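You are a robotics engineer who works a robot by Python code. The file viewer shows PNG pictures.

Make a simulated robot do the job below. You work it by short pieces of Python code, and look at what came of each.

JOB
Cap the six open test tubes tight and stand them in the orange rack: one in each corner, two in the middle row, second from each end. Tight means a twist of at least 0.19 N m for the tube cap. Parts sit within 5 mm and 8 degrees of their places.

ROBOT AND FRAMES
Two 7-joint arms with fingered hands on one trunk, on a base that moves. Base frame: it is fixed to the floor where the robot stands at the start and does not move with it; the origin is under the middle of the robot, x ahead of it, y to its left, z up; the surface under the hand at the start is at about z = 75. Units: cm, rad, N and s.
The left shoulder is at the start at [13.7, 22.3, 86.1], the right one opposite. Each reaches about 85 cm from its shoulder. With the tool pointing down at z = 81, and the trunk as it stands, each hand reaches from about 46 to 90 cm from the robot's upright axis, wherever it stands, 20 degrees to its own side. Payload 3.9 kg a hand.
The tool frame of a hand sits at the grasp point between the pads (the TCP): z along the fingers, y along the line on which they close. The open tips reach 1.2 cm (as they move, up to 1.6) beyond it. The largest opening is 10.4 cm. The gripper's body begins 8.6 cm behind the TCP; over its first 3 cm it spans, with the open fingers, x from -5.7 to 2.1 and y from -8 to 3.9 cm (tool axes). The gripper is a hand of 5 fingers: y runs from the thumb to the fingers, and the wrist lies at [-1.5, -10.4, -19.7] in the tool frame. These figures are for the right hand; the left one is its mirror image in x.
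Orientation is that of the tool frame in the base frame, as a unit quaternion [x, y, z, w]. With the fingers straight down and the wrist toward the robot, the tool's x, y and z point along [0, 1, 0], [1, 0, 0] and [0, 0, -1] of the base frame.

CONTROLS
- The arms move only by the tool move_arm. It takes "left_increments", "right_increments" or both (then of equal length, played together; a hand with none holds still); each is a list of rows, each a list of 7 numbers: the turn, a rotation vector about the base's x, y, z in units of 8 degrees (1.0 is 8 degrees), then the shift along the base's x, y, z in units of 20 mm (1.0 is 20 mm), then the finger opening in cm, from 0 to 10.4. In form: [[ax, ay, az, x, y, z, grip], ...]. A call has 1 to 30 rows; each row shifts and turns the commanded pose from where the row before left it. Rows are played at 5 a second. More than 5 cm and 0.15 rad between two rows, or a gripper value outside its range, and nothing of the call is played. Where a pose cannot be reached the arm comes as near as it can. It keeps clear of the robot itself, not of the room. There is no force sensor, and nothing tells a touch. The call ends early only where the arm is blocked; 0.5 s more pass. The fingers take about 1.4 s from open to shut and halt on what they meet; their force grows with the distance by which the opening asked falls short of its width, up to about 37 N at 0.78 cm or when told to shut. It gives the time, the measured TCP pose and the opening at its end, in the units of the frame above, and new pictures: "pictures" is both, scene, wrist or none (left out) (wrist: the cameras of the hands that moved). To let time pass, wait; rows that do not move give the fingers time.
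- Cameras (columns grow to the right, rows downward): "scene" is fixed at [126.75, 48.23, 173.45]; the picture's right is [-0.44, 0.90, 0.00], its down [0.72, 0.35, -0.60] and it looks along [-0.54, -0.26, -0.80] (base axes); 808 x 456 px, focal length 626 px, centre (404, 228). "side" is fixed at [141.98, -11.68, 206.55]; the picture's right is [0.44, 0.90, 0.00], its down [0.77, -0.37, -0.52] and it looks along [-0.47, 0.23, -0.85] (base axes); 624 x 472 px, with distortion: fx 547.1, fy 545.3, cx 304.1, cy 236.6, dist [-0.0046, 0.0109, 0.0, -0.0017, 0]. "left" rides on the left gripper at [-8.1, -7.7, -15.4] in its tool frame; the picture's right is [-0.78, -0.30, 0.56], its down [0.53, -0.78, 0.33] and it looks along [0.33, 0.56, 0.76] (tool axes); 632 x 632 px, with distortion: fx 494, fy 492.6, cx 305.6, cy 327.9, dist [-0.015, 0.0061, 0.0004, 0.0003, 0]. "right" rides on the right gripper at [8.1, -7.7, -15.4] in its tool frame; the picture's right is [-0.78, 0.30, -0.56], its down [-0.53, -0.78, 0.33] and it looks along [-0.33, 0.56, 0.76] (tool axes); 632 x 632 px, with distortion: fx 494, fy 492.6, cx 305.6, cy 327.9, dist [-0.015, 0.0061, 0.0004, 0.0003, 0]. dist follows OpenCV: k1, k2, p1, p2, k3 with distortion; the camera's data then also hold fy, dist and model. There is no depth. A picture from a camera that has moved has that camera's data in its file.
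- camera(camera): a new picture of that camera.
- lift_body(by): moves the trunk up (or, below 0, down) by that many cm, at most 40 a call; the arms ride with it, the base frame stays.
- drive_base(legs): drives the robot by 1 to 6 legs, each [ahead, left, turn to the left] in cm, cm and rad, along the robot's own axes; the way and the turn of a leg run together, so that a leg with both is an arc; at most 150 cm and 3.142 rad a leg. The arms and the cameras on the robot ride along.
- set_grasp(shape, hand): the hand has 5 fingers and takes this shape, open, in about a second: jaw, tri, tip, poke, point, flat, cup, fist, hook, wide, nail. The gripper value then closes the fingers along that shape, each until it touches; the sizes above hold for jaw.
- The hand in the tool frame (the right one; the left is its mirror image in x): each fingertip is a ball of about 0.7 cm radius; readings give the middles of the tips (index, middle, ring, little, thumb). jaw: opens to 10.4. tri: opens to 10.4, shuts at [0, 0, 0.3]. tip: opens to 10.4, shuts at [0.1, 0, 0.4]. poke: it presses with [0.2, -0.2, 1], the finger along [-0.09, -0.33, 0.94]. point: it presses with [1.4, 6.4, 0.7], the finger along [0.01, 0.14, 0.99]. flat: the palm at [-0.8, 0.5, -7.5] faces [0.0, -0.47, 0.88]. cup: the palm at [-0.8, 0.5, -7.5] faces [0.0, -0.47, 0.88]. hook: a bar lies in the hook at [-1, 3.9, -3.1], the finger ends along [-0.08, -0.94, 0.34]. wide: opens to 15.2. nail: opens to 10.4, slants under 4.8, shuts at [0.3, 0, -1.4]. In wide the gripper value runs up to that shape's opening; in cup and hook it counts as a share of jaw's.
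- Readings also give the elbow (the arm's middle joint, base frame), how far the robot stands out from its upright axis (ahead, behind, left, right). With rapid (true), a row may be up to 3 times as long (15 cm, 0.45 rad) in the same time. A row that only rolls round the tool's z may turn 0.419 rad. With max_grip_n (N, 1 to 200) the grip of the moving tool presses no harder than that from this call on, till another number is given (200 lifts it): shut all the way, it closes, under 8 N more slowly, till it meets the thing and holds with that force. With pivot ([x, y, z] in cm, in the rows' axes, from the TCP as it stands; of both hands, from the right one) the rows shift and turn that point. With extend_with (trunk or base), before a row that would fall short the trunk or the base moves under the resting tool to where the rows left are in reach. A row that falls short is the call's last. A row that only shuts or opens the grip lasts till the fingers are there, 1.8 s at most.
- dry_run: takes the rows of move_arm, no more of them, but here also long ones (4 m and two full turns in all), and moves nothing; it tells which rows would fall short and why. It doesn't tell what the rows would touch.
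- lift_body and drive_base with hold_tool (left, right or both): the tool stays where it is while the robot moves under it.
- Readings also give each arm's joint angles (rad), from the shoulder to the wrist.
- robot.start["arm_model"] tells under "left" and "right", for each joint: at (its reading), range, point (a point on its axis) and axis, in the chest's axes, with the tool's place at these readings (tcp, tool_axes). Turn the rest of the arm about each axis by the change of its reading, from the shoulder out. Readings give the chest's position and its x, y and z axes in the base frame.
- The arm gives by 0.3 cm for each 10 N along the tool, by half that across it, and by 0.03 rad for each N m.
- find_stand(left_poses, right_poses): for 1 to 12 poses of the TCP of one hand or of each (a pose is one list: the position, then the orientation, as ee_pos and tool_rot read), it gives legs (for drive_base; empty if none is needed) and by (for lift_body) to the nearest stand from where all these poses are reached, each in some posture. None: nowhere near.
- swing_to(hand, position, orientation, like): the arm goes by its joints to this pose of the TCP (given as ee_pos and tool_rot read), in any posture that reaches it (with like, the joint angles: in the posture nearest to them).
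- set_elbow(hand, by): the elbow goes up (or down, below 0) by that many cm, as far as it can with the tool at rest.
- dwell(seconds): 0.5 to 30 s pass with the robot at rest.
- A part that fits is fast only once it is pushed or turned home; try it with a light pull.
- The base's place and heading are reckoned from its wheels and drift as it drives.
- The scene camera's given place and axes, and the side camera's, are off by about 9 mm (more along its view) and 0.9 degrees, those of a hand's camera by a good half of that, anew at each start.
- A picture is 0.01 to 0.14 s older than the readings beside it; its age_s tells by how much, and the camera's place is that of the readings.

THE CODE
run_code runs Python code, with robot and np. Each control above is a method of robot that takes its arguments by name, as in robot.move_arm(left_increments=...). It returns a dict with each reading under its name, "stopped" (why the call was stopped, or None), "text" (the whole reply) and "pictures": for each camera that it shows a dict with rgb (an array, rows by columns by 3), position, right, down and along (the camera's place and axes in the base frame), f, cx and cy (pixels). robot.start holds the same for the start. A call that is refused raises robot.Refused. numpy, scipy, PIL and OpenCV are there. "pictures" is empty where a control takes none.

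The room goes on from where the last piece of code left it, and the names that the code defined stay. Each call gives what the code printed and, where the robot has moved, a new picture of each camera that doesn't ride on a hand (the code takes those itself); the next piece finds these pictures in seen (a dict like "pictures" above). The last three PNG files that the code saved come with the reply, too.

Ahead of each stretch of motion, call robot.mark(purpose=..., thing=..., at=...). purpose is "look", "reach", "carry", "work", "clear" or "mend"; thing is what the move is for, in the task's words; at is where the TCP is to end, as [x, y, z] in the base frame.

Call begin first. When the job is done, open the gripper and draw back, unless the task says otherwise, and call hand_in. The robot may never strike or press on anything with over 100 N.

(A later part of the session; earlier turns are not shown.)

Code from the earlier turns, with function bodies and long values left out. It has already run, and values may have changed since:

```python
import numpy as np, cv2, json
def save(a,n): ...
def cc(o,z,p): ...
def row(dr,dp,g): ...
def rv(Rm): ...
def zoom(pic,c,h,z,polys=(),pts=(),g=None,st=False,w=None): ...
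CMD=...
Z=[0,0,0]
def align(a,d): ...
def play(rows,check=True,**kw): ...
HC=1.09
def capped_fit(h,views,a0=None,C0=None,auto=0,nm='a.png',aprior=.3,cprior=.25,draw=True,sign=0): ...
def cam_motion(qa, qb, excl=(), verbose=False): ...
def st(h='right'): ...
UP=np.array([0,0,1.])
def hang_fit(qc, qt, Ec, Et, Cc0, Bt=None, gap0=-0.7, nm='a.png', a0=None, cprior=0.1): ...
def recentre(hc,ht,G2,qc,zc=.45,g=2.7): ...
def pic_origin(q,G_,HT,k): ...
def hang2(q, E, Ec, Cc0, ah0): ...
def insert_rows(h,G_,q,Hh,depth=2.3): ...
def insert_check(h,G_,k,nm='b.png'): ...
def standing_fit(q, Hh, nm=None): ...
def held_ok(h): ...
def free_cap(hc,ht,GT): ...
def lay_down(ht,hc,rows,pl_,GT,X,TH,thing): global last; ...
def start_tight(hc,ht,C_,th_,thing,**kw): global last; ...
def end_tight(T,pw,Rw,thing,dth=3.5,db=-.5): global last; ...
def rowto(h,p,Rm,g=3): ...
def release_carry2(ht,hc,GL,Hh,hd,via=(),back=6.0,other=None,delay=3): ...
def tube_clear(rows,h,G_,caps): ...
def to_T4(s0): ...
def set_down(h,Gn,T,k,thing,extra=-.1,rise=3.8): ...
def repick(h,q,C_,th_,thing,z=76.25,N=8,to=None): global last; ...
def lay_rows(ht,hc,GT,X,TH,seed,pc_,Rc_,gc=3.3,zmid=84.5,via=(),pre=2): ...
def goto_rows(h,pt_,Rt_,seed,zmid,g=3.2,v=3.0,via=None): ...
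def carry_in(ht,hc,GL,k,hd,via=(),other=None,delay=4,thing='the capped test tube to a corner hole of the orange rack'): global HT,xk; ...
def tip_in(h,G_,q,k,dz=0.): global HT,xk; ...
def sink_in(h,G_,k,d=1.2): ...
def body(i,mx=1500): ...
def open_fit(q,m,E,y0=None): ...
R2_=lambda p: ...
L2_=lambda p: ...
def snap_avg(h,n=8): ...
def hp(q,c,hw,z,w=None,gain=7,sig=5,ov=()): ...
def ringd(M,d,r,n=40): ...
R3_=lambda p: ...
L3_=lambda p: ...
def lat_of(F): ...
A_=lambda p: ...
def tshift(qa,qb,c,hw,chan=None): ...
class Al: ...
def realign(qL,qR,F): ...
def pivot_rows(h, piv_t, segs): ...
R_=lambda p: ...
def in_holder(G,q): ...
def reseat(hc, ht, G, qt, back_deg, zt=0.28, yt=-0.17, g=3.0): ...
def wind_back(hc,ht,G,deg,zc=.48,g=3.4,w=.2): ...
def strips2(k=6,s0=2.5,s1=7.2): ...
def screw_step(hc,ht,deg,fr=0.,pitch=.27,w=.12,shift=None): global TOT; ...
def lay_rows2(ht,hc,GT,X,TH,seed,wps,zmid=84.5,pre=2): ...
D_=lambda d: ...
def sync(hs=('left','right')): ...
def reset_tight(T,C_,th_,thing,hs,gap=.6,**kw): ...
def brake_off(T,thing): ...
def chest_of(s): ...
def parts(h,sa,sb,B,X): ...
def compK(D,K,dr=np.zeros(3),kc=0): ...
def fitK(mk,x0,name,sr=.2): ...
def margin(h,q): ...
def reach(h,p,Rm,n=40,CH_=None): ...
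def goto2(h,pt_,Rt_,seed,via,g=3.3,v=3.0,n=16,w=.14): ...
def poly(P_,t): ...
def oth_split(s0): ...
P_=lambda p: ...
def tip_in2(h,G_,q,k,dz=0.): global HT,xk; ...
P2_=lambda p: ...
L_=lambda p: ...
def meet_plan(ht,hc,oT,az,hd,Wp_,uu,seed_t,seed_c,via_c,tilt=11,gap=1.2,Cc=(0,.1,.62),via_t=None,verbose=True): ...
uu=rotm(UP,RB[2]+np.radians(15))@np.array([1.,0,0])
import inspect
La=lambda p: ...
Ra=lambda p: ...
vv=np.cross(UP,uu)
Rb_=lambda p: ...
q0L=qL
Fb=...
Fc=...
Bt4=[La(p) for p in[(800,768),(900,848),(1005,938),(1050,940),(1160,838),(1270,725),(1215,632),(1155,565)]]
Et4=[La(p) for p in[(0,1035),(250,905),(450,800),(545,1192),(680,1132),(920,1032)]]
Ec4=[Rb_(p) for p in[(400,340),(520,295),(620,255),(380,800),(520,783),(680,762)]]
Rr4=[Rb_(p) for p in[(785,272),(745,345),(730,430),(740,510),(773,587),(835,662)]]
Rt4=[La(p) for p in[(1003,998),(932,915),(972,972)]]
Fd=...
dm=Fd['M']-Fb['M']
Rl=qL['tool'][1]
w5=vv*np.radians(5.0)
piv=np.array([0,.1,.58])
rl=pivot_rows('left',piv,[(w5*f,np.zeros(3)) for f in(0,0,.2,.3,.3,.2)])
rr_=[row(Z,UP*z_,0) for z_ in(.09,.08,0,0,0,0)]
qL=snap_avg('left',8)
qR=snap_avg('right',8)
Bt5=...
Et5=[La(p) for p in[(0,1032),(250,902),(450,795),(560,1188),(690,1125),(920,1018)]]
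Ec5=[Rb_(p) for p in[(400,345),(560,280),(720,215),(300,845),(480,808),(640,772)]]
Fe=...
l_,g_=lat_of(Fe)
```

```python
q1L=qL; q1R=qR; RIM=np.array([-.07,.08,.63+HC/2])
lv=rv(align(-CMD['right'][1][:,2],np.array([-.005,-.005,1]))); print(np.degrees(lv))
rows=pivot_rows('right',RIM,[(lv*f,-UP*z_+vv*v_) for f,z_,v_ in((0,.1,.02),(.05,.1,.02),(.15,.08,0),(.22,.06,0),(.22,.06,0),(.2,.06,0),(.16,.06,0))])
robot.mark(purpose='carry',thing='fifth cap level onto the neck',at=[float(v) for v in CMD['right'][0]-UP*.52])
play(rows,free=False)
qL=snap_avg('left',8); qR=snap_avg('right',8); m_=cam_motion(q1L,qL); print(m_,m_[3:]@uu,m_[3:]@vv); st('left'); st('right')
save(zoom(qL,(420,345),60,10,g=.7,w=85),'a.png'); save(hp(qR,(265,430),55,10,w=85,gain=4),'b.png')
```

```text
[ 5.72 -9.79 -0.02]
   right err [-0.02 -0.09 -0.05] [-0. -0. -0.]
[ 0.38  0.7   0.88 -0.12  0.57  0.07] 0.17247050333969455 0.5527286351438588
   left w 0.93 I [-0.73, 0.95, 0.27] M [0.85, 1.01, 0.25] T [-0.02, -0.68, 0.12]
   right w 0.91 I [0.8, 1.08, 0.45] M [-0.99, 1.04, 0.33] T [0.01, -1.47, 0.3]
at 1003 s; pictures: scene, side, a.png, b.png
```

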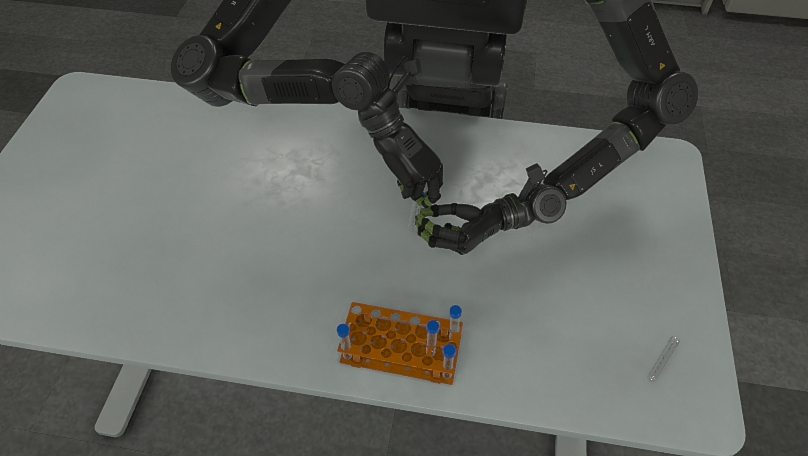

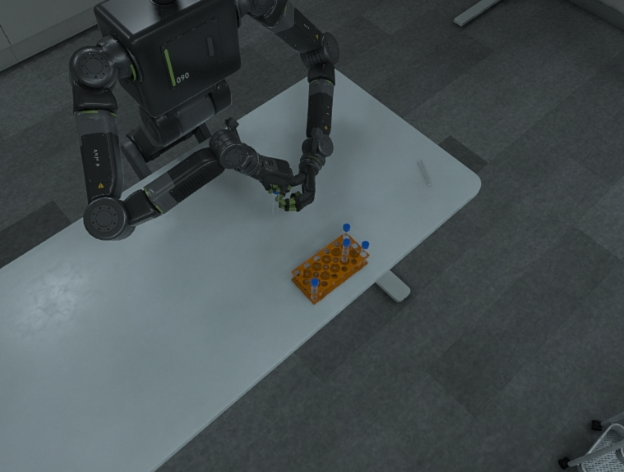

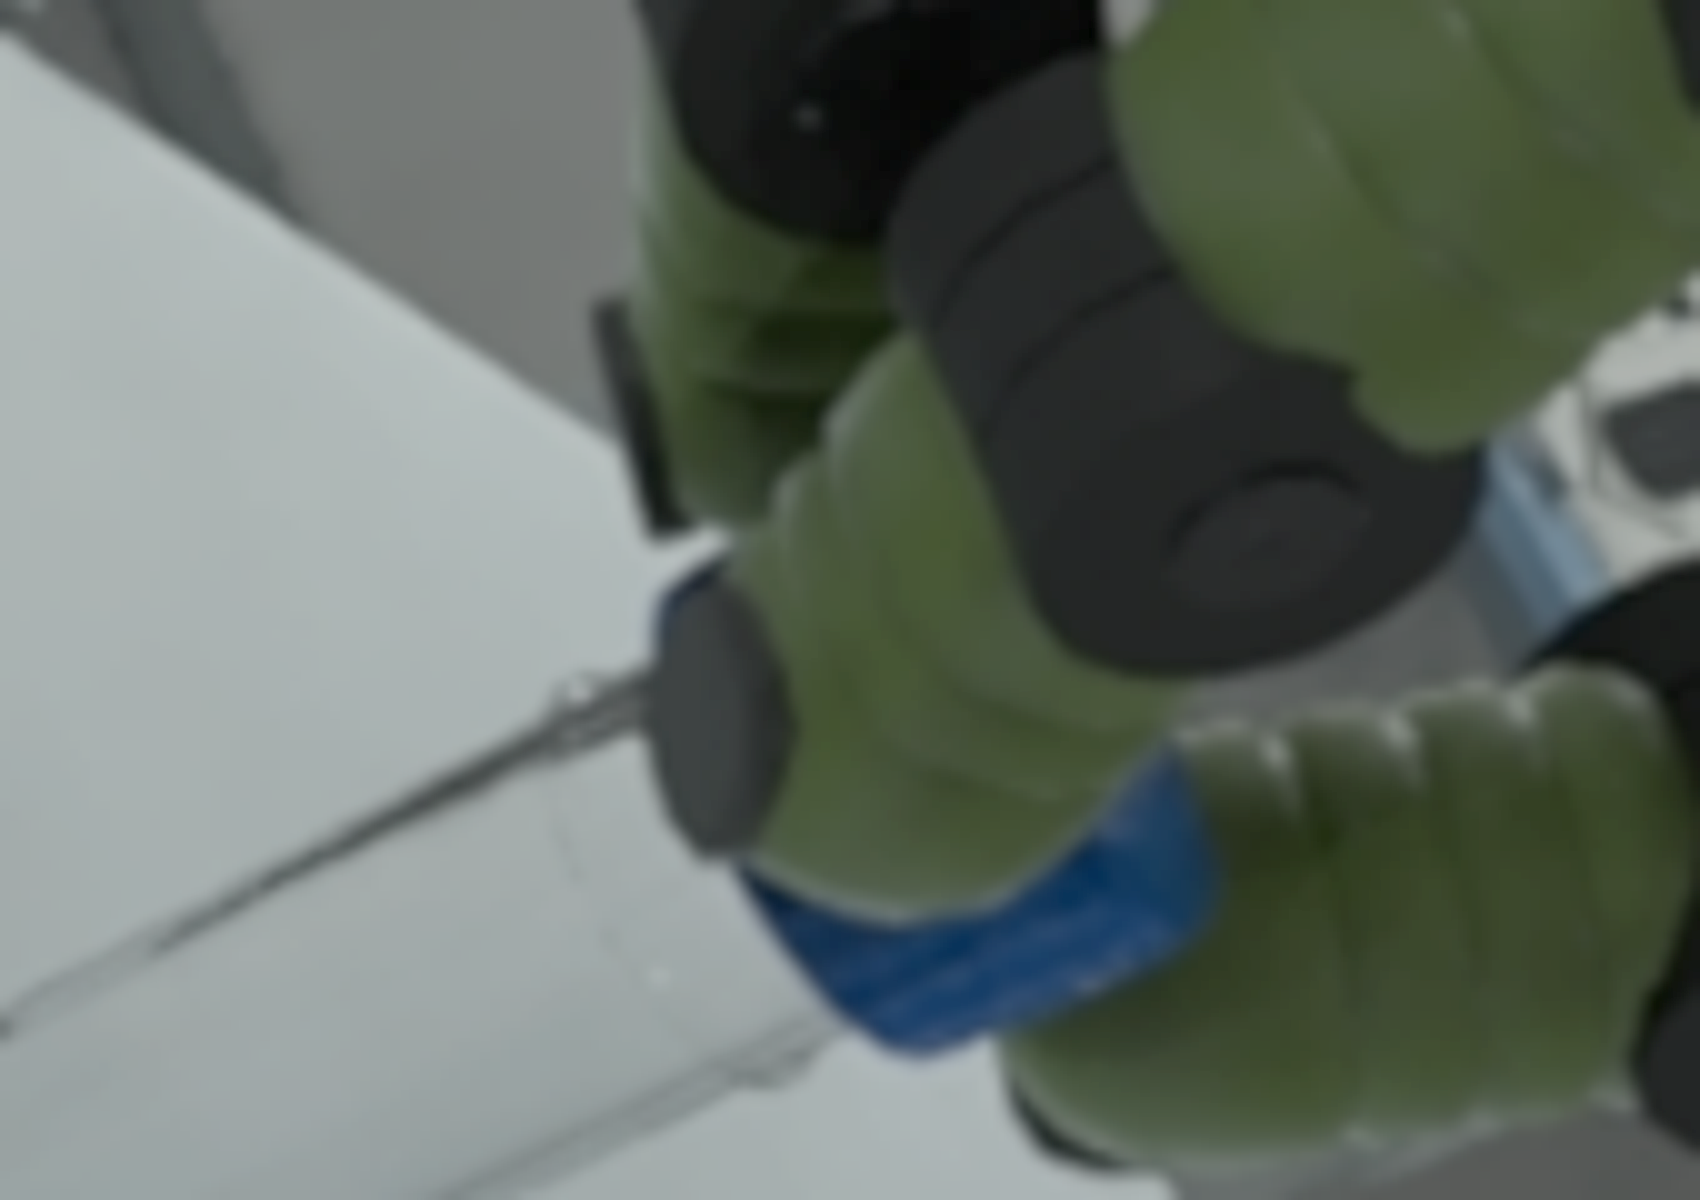

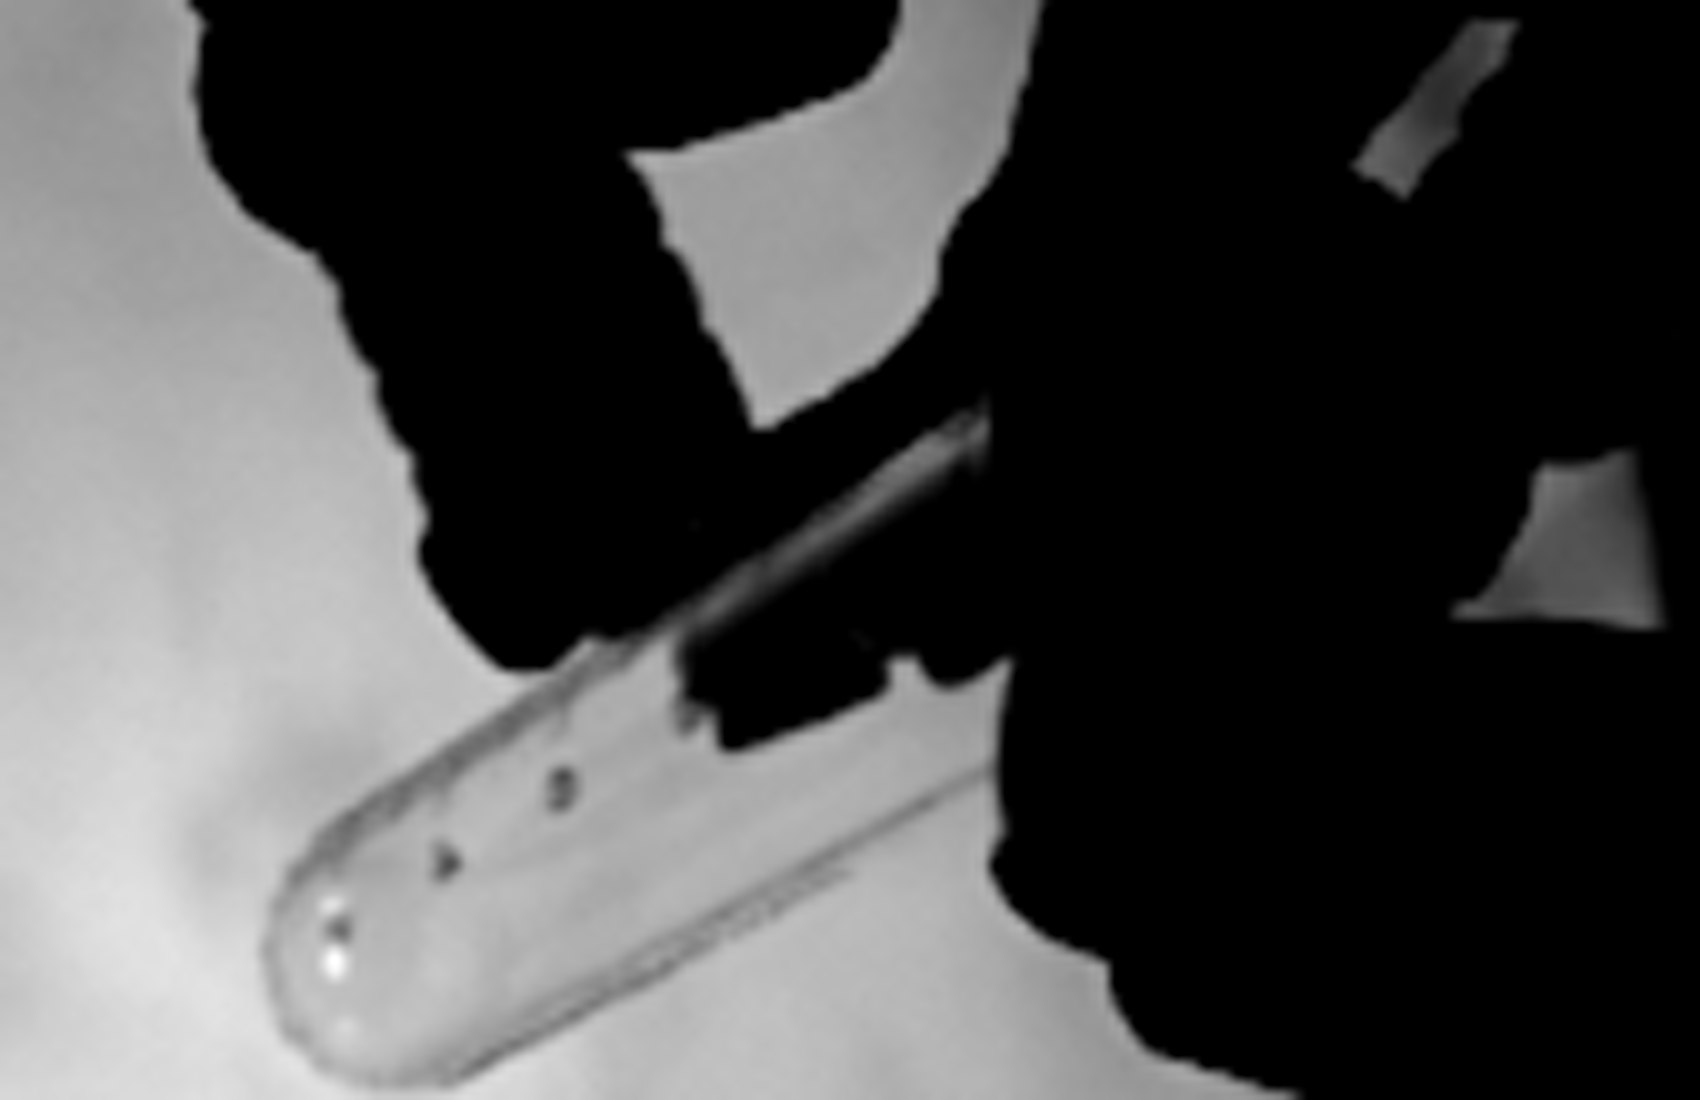

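```python
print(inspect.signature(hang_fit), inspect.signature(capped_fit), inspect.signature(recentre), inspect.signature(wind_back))
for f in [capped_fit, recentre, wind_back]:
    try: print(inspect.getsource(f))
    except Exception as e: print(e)
for i in range(524,560):
    b=body(i,3000)
    if 'hang_fit(' in b or 'reseat(' in b: print('--',i); print(b)
save(zoom(qL,(370,400),95,6,g=.7,w=150),'a.png'); save(zoom(qR,(275,430),70,8,g=.7,w=110),'b.png')
```

```text
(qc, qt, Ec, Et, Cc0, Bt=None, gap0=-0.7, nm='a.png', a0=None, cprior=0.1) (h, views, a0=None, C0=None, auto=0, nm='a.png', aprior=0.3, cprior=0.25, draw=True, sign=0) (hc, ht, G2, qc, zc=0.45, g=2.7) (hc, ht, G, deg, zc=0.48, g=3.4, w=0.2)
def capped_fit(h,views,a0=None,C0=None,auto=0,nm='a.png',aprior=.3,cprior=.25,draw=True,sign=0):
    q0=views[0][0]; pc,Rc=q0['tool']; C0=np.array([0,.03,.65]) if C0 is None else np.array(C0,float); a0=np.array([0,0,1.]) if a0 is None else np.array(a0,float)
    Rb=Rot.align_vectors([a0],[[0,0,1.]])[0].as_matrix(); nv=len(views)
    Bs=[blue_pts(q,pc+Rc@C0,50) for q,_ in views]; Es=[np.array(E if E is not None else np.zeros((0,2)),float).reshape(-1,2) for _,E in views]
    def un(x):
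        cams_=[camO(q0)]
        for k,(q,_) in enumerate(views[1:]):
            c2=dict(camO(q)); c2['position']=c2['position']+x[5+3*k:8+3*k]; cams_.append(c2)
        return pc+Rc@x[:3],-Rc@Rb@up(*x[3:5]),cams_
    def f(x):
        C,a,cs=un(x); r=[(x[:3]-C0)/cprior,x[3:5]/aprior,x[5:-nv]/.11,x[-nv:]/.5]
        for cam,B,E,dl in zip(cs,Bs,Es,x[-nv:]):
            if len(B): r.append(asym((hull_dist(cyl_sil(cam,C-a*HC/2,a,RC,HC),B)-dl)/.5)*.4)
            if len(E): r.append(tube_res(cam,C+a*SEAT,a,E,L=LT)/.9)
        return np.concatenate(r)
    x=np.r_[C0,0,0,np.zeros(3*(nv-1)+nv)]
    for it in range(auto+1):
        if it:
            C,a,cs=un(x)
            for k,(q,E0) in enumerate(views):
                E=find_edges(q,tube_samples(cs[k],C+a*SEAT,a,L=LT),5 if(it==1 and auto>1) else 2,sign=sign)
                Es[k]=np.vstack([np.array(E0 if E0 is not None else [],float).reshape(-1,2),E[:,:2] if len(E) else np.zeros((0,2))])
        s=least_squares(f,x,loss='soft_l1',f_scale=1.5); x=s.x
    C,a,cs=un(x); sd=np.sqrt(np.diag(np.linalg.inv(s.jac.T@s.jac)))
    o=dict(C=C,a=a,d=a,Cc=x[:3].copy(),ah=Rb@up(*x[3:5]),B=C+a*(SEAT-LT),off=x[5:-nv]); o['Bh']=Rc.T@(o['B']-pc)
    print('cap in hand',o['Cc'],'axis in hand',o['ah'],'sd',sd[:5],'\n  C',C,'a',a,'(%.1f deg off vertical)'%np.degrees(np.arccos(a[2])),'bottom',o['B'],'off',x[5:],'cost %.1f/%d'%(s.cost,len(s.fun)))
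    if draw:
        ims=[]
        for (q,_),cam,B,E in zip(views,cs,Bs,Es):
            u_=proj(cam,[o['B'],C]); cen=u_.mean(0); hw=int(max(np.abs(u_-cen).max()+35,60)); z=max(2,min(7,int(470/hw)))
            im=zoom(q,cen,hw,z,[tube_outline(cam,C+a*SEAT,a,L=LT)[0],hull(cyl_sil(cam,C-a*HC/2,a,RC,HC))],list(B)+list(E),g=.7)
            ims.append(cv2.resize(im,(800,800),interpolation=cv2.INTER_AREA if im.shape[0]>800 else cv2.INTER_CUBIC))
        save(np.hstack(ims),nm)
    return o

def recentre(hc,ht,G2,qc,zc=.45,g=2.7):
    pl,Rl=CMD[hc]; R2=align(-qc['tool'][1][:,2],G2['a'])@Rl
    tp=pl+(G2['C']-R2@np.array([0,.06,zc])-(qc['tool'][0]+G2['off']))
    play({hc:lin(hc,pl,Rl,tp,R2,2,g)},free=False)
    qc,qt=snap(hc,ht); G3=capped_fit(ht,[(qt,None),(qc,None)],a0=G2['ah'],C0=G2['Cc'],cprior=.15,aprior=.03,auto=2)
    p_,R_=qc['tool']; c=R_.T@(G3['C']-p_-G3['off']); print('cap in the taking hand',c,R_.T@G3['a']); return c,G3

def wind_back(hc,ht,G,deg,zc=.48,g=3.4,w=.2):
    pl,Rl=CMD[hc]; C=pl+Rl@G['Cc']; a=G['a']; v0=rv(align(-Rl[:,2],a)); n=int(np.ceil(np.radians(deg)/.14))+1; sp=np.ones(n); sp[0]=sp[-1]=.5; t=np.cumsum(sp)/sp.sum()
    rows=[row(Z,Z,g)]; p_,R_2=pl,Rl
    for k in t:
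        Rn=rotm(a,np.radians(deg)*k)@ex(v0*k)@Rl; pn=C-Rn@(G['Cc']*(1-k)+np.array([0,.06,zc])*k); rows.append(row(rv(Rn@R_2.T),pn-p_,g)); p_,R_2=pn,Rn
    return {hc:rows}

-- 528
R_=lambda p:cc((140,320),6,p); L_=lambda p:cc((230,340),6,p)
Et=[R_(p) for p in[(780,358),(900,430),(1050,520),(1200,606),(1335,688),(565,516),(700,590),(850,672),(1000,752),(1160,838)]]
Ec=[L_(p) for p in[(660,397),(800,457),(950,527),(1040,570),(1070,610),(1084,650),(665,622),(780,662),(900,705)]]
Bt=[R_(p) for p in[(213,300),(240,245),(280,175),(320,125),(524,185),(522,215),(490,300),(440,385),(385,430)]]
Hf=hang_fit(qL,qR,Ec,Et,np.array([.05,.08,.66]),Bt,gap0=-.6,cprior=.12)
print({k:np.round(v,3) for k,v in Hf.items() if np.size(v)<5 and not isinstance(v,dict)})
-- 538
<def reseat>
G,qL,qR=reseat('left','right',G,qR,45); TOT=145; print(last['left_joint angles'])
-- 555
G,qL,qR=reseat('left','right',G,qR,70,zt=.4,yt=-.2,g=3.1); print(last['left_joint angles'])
at 1003 s; pictures: a.png, b.png
```

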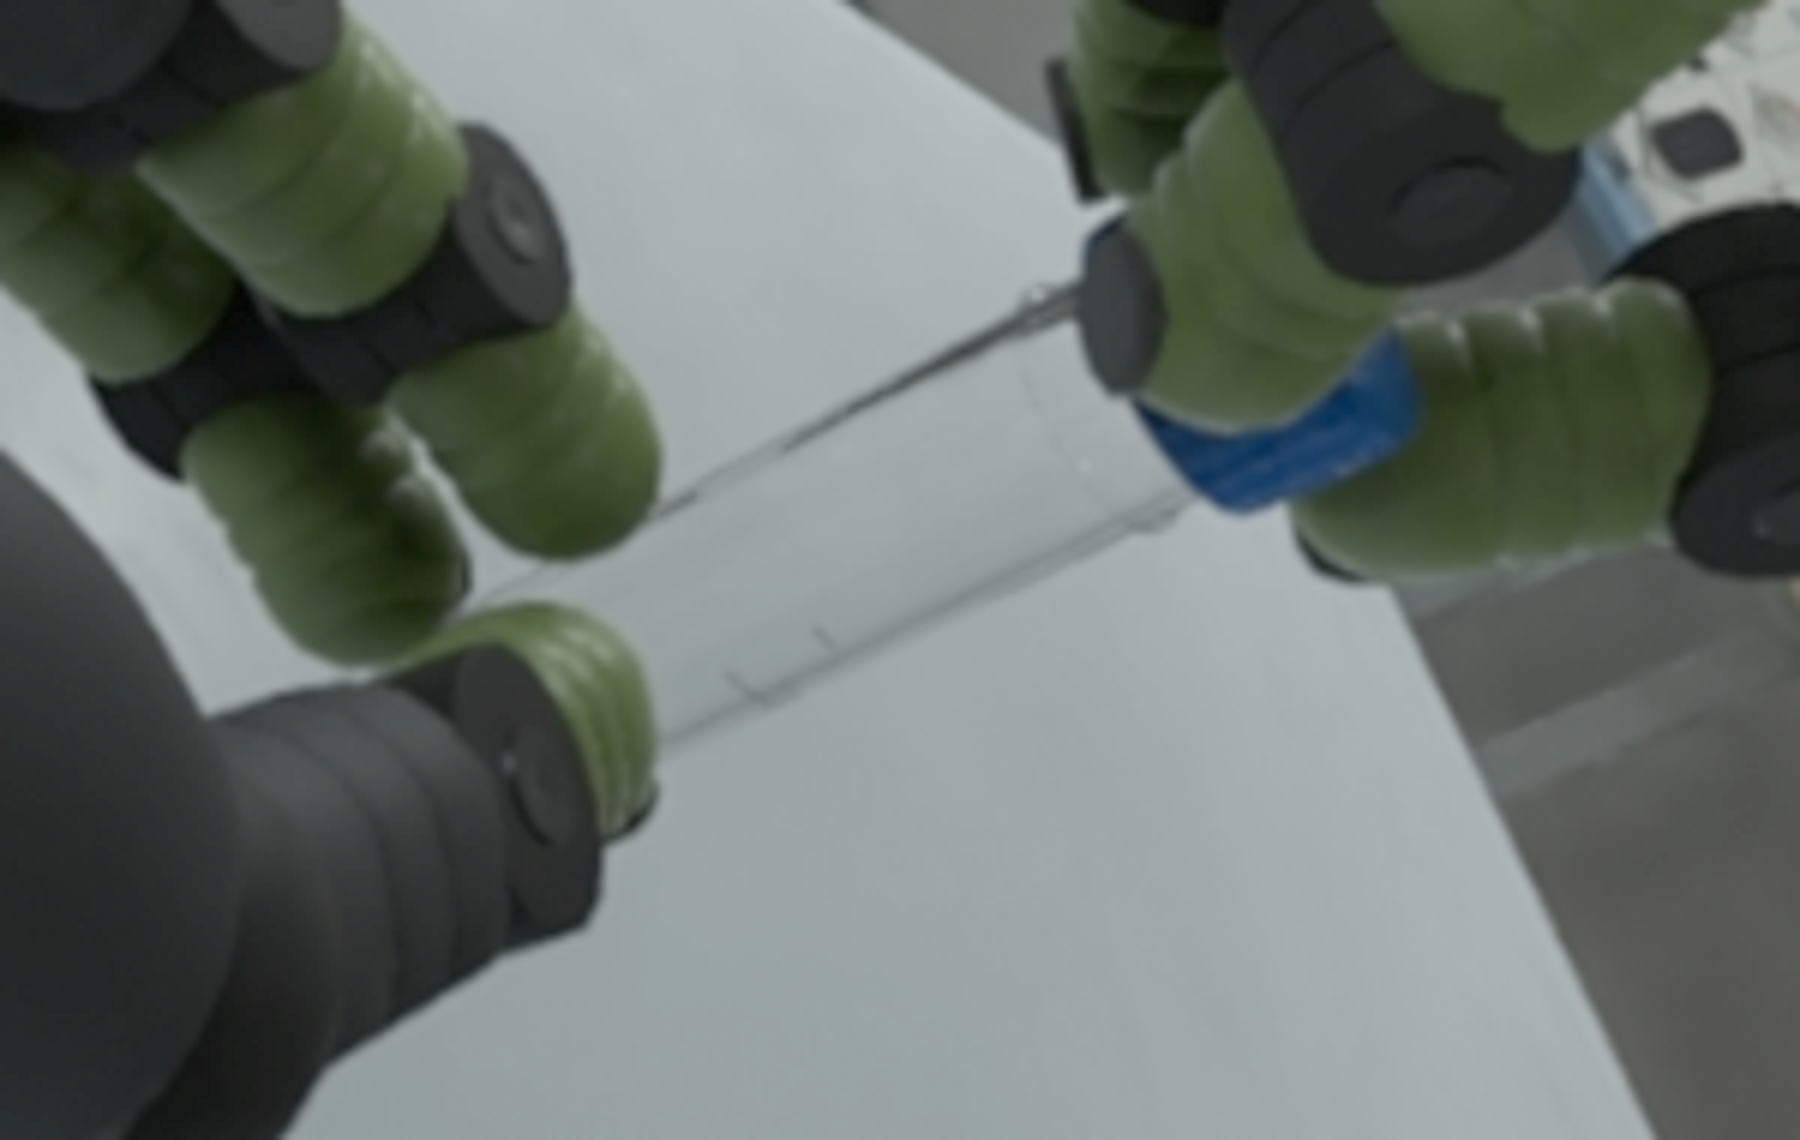

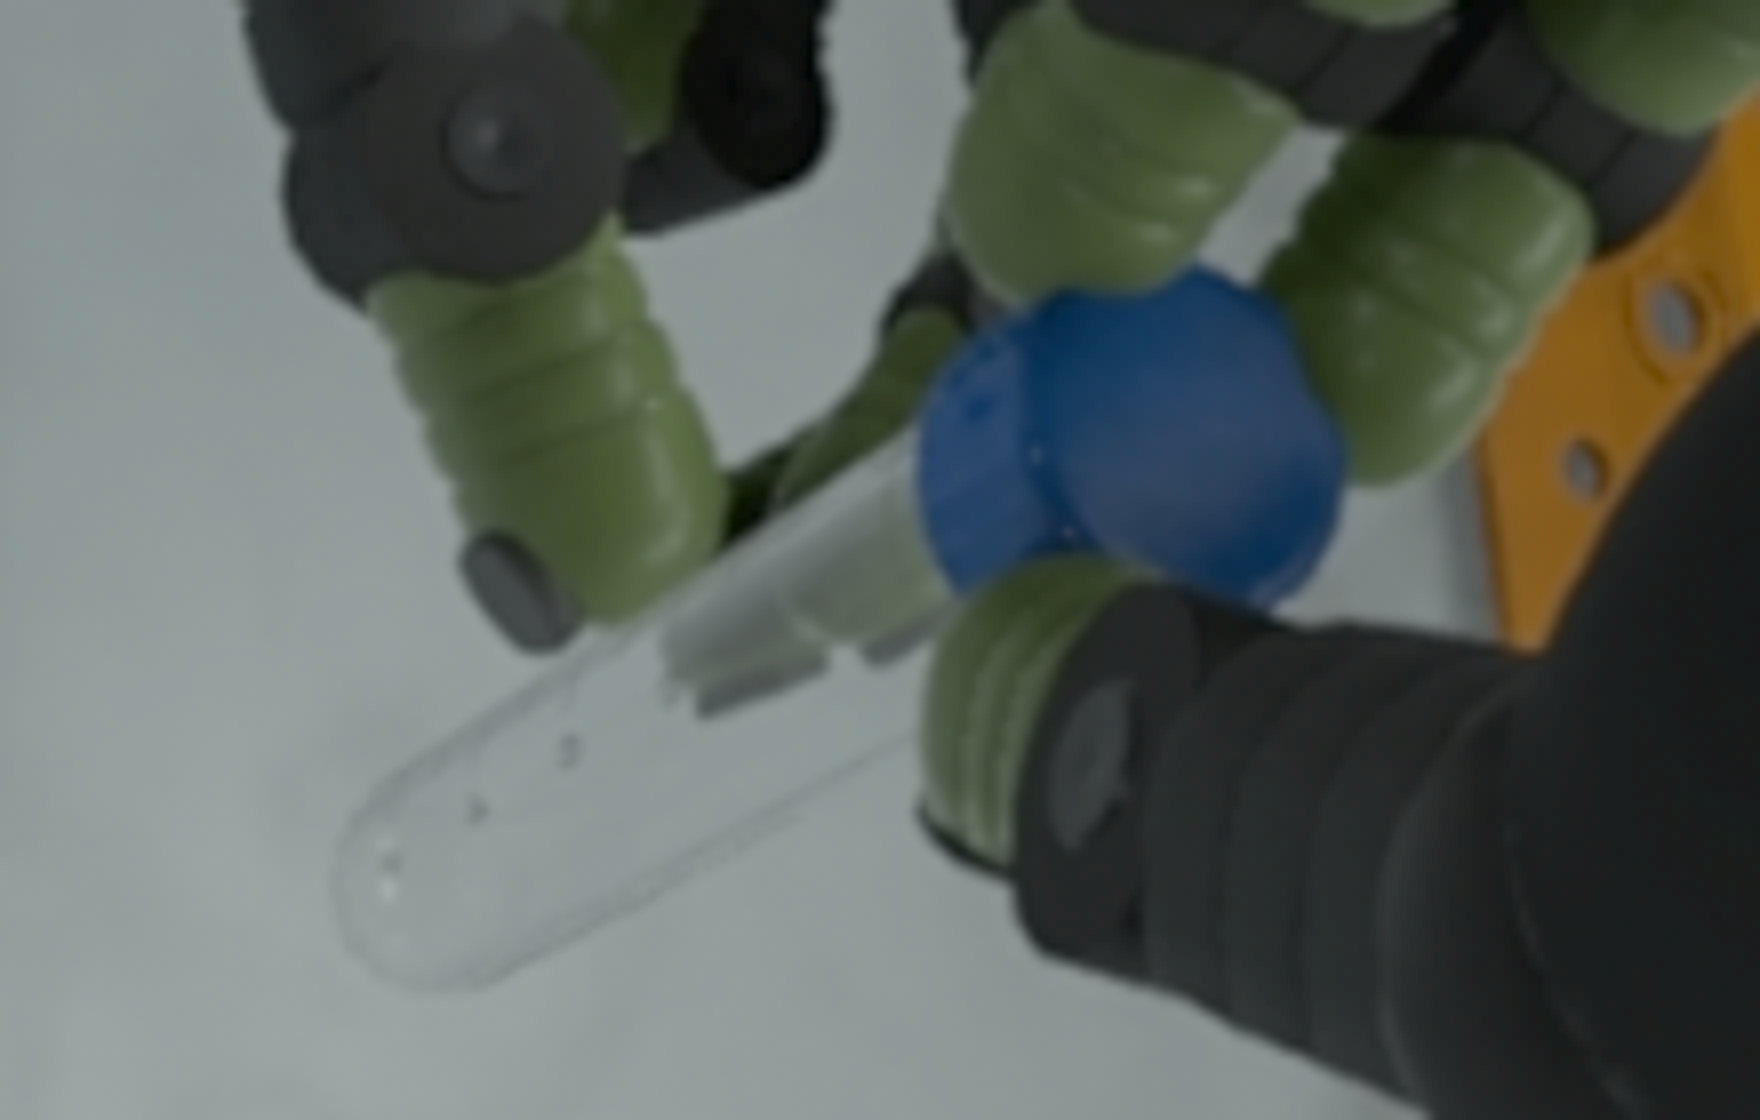

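```python
L6=lambda p:cc((220,305),6,p); R8=lambda p:cc((165,360),8,p)
Et6=[L6(p) for p in[(490,594),(660,510),(790,438),(900,378),(1005,322),(680,745),(850,668),(1000,597),(1120,540)]]
Bt6=[L6(p) for p in[(1085,245),(1120,215),(1135,405),(1180,468),(1225,512),(1262,512),(1340,476),(1415,435),(1424,395),(1398,330)]]
Ec6=[R8(p) for p in[(420,765),(520,685),(660,597),(780,512),(900,428),(333,880),(350,945),(420,993),(520,965),(660,895),(790,822)]]
Hf=hang_fit(qR,qL,Ec6,Et6,Fe['Cc'],Bt6,gap0=-.7,cprior=.12)
print({k:np.round(v,3) for k,v in Hf.items() if np.size(v)<5 and not isinstance(v,dict)})
for i in range(524,538):
    print('--',i); print(body(i,1200))
```

```text
cap [63.89 20.59 91.45] a [-0.06  0.11  0.99] gap -0.65 in cap hand [-0.1   0.13  0.67] [ 0.09  0.1  -0.99] 
in holder: mouth [-5.07 -0.36  1.11] [-0.99 -0.11 -0.09] axis at x=0 [0.   0.18 1.58] off [-0.08  0.18  0.01] cost 15.1/69
{'C': array([63.89, 20.59, 91.45]), 'a': array([-0.06,  0.11,  0.99]), 'd': array([-0.06,  0.11,  0.99]), 'M': array([63.88, 20.61, 91.56]), 'gap': np.float64(-0.654), 'Cc': array([-0.1 ,  0.13,  0.67]), 'ac': array([ 0.09,  0.1 , -0.99]), 'off': array([-0.08,  0.18,  0.01]), 'Mt': array([-5.08, -0.36,  1.11]), 'dt': array([-0.99, -0.11, -0.09]), 'X0': array([0.  , 0.18, 1.58])}
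-- 524
print(inspect.getsource(body))
idx=[]
for i in range(250,400):
    try: b=body(i)
    except Exception as e: continue
    if b and ('screw_step(' in b or 'hang_fit' in b): idx.append(i)
print(idx)
-- 525
for i in [286,287,288,289,290,291,292,293,294,295,296,297,298,299,300,301,302,303,304,305,306,307,308,309]:
    print('---',i); print(body(i,900))
-- 526
TOT=0; QH=[qR]; HO=[o]
robot.mark(purpose='work',thing='screw the fourth cap on',at=[float(v) for v in CMD['left'][0]])
q=screw_step('left','right',55,pitch=.1,w=.11); print(cam_motion(QH[0],q).round(2)); st('left'); st('right')
qL=snap('left')
save(strips(),'b.png')
save(np.hstack([zoom(q,(250,385),70,6,g=.7,w=100),zoom(qL,(400,440),70,6,g=.7,w=60)]),'a.png')
-- 527
print(inspect.signature(hang_fit))
robot.mark(purpose='mend',thing='fourth tube slid out of the pinch: grip it anew, deeper',at=[float(v) for v in CMD['right'][0]+CMD['right'][1][:,2]*1.3])
play({'right':[row(Z,Z,3.0)]},free=False)
qL=snap_avg('left',6); qR=snap_avg('right',6); st('left'); st('right')
save(zoom(qR,(280,410),90,6,g=.7,w=140),'a.png')
save(enh(qL,(360,430),90,6,w=130,gain=2.2),'b.png')
-- 528
R_=lambda p:cc((140,320),6,p); L_=lambda p:cc((230,340),6,p)
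Et=[R_(p) for p in[(780,358),(900,430),(1050,520),(1200,606),(1335,688),(565,516),(700,590),(850,672),(1000,752),(1160,838)]]
Ec=[L_(p) for p in[(660,397),(800,457),(950,527),(1040,570),(1070,610),(1084,650),(665,622),(780,662),(900,705)]]
Bt=[R_(p) for p in[(213,300),(240,245),(280,175),(320,125),(524,185),(522,215),(490,300),(440,385),(385,430)]]
Hf=hang_fit(qL,qR,Ec,Et,np.array([.05,.08,.66]),Bt,gap0=-.6,cprior=.12)
print({k:np.round(v,3) for k,v in Hf.items() if np.size(v)<5 and not isinstance(v,dict)})
-- 529
pr,Rr=CMD['right']; ac=Rr@Hf['dt']; X0=pr+Rr@Hf['X0']
Rg=align(Rr[:,0],ac)@Rr; pg=X0-ac*.2-Rg@np.array([0,-.12,.17]); d_=pg-pr; v=rv(Rg@Rr.T); print(Rr.T@d_,np.degrees(v))
play({'right':[row(v*f,d_*f,3.0) for f in(.3,.45,.25)]},free=False)
qL=snap_avg('left',4); qR=snap_avg('right',4); st('right')
G=capped_fit('left',[(qL,None),(qR,None)],a0=-Hf['ac'],C0=Hf['Cc'],cprior=.1,aprior=.03,auto=2)
p_,R_2=qR['tool']; c=R_2.T@(G['C']-p_-G['off']); a=R_2.T@G['a']; print('tube at the pads',c-a*c[0]/a[0],'cap',c,'axis',a)
-- 530
play({'right':[row(Z,Z,0)]},free=False,max_grip_n=7); last=robot.dwell(seconds=.6); st('left'); st('right')
qL,qR=snap('left','right'); o=held_fit(qR,z0=.15); print(o['z'],o['sl'],o['y0'])
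G=capped_fit('left',[(qL,None),(qR,None)],a0=G['ah'],C0=G['Cc'],cprior=.1,aprior=.03,auto=2)
save(o['im'],'b.png')
-- 531
F=dict(F); F['d']=np.array([-.01,0,1.]); F['Cc']=np.array([.05,.1,.66]); F['Mt']=o['Mt']; F['dt']=o['dt']
robot.mark(purpose='work',thing='screw the fourth cap on',at=[float(v) for v in CMD['left'][0]])
QH=[qR]; HO=[o]
q=screw_step('left','right',40,w=.11); print(cam_motion(QH[0],q).round(2)); st('left'); st('right')
save(strips(),'b.png'); save(HO[-1]['im'],'a.png')
-- 532
for dc,dt_ in[(250,0),(265,0),(280,0),(250,40),(260,55),(260,70)]:
    print(dc,dt_,dry(screw2('left','right',F,dc,dt_,.2,w=.12))[:260].replace('\n',' | '))
print(last["left joints allow a turn about the tool's z of"])
-- 533
print(last['left_joint angles'],last['left_elbow']); print(MD['left']['rg'].T)
rows=screw2('left','right',F,260,0,.2,w=.15); T=traj('left',rows); Q=sim_path('left',T,last['left_joint angles'])
for i,q_ in enumerate(Q):
    if i%2==0: print(i,round(260*(i+.5)/(len(Q)-1)),q_.round(2))
for dc in(40,80,120,160,190,200,210,225): print(dc,dry(screw2('left','right',F,dc,0,.1,w=.12))[:200].replace('\n',' | '))
-- 534
for dc,dt_ in[(200,60),(200,80),(200,95),(200,110)]:
    rows=screw2('left','right',F,dc,dt_,.2,w=.12); print(dc,dt_,dry(rows)[:200].replace('\n',' | '))
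    T=traj('right',rows); Q=sim_path('right',T,last['right_joint angles']); p,Rm=T[-1]; print('   ',Q[-1].round(2),'wrist',(p+Rm@[-1.5,-10.4,-19.7]).round(1),'knuckle low',(p+Rm@[-5.8,4,-8]).round(1),(p+Rm@[-5.8,5,-3]).round(1), 'elbow',np.round(fk('right',Q[-1][:7],CH)[2][3],1))
print(HT((0,0)),HT((0,2)),HT((5,0)))
-- 535
q=screw_step('left','right',95,w=.11); print(cam_motion(QH[0],q).round(2)); st('left'); st('right'); print(last['left_joint angles'])
save(strips(),'b.png'); save(HO[-1]['im'],'a.png')
-- 536
qL=snap_avg('left',6); qR=snap_avg('right',6); show()
save(zoom(qR,(280,410),90,6,g=.7,w=140),'a.png')
save(enh(qL,(360,430),90,6,w=130,gain=1.6),'b.png')
print(CMD['left'][0],qL['tool'][0],np.degrees(rv(qL['tool'][1]@CMD['left'][1].T)))
-- 537
robot.mark(purpose='mend',thing='fourth tube rolled too deep in the pinch: grip it anew',at=[float(v) for v in CMD['right'][0]-CMD['right'][1][:,2]*.4])
play({'right':[row(Z,Z,3.0)]},free=False)
qL=snap_avg('left',6); qR=snap_avg('right',6); st('left'); st('right')
save(np.hstack([zoom(qR,(290,420),90,5,g=.7,w=120),zoom(qL,(350,430),90,5,g=.7,w=80)]),'b.png')
G=capped_fit('left',[(qL,None),(qR,None)],a0=G['ah'],C0=G['Cc'],cprior=.15,aprior=.1,auto=2)
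<def in_holder>
in_holder(G,qR)
at 1003 s; pictures: a.png
```

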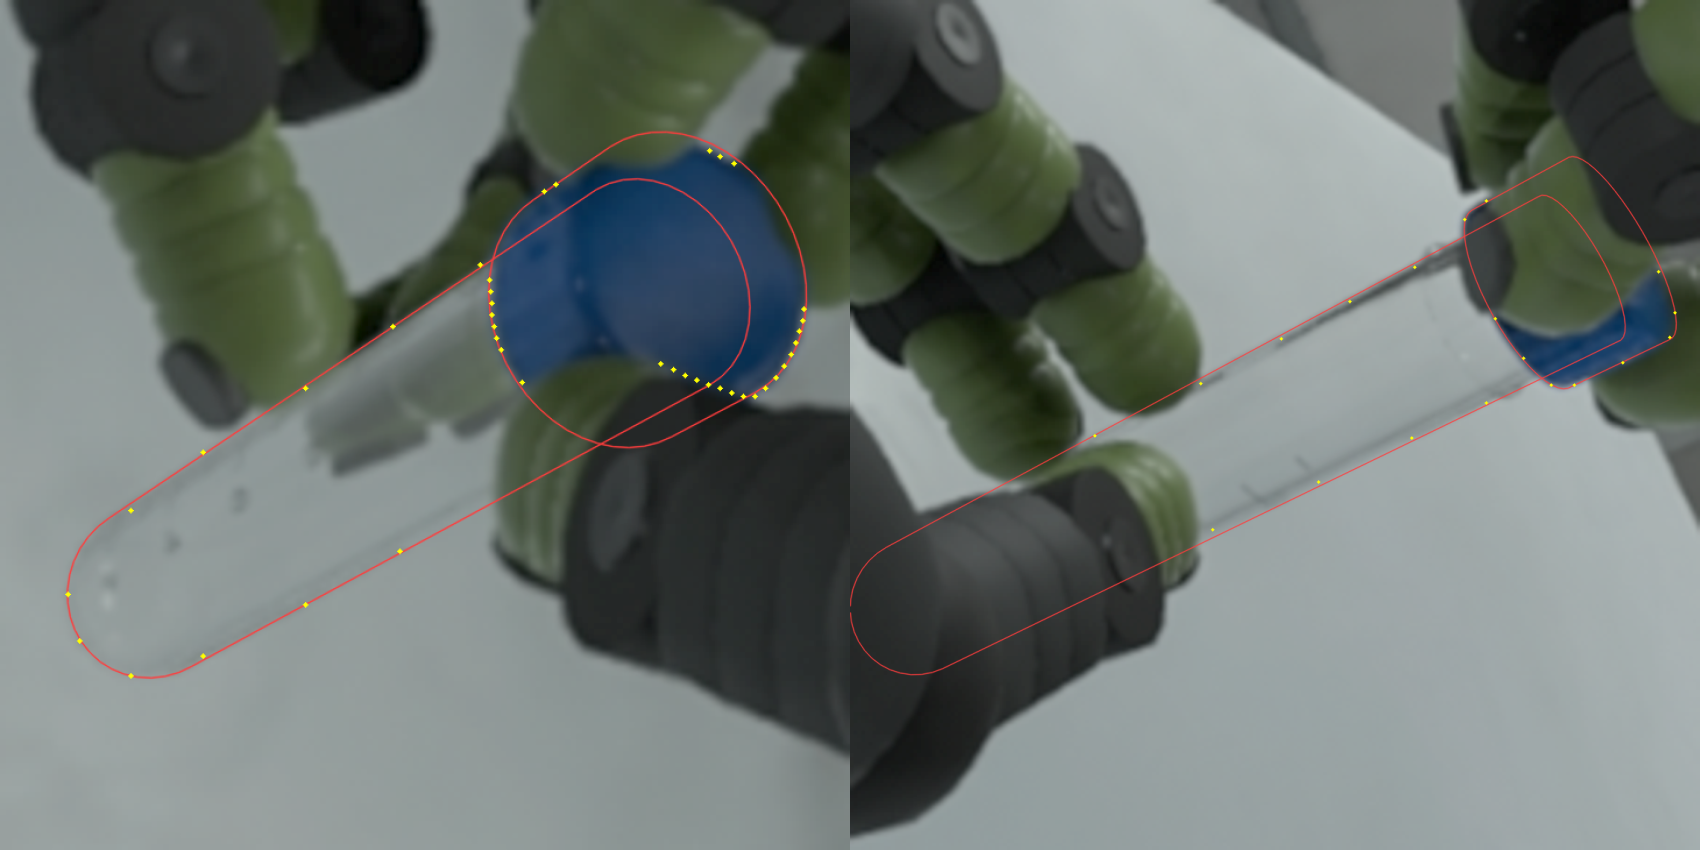

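```python
Fg=pair4(qL,qR,L6((1095,410))+(L6((1095,410))-L6((730,600)))*1.09/2.9,Et6,Ec6,M0=Hf['M'],d0=Hf['d'],dprior=.1,Cc0=Fe['Cc'],cprior=.12,Bt=Bt6,aprior=.2,Mp=(.15,.4,.4),r0=.73,rs=.02,ks=(1.09,.81),nm='a.png')
print(lat_of(Fg), np.degrees(Fg['a']-Fg['d']))
save(np.hstack([zoom(q1R,(305,420),40,11,g=.7),zoom(qR,(305,420),40,11,g=.7)]),'b.png')
```

```text
mouth [63.85 20.6  91.34] d [-0.07  0.12  0.99] | in hand [-4.87 -0.44  0.92] [-0.99 -0.11 -0.1 ] 
cap [63.88 20.56 91.45] a [-0.02  0.1   1.  ] [0.04 0.03] | in hand [-0.1   0.13  0.66] [ 0.04  0.09 -1.  ] 
offset [-0.   -0.03 -0.01 -0.    0.   -0.   -0.03 -0.21  0.74  1.09  0.81] rel sd [0.03 0.03 0.03] cost 12.1/83
rim gap -0.44 lateral [ 0.01 -0.04  0.01] tilt deg 3.0
(array([ 0.01, -0.04,  0.01]), np.float64(-0.4380682426165605)) [ 2.67 -1.29  0.27]
at 1003 s; pictures: a.png, b.png
```

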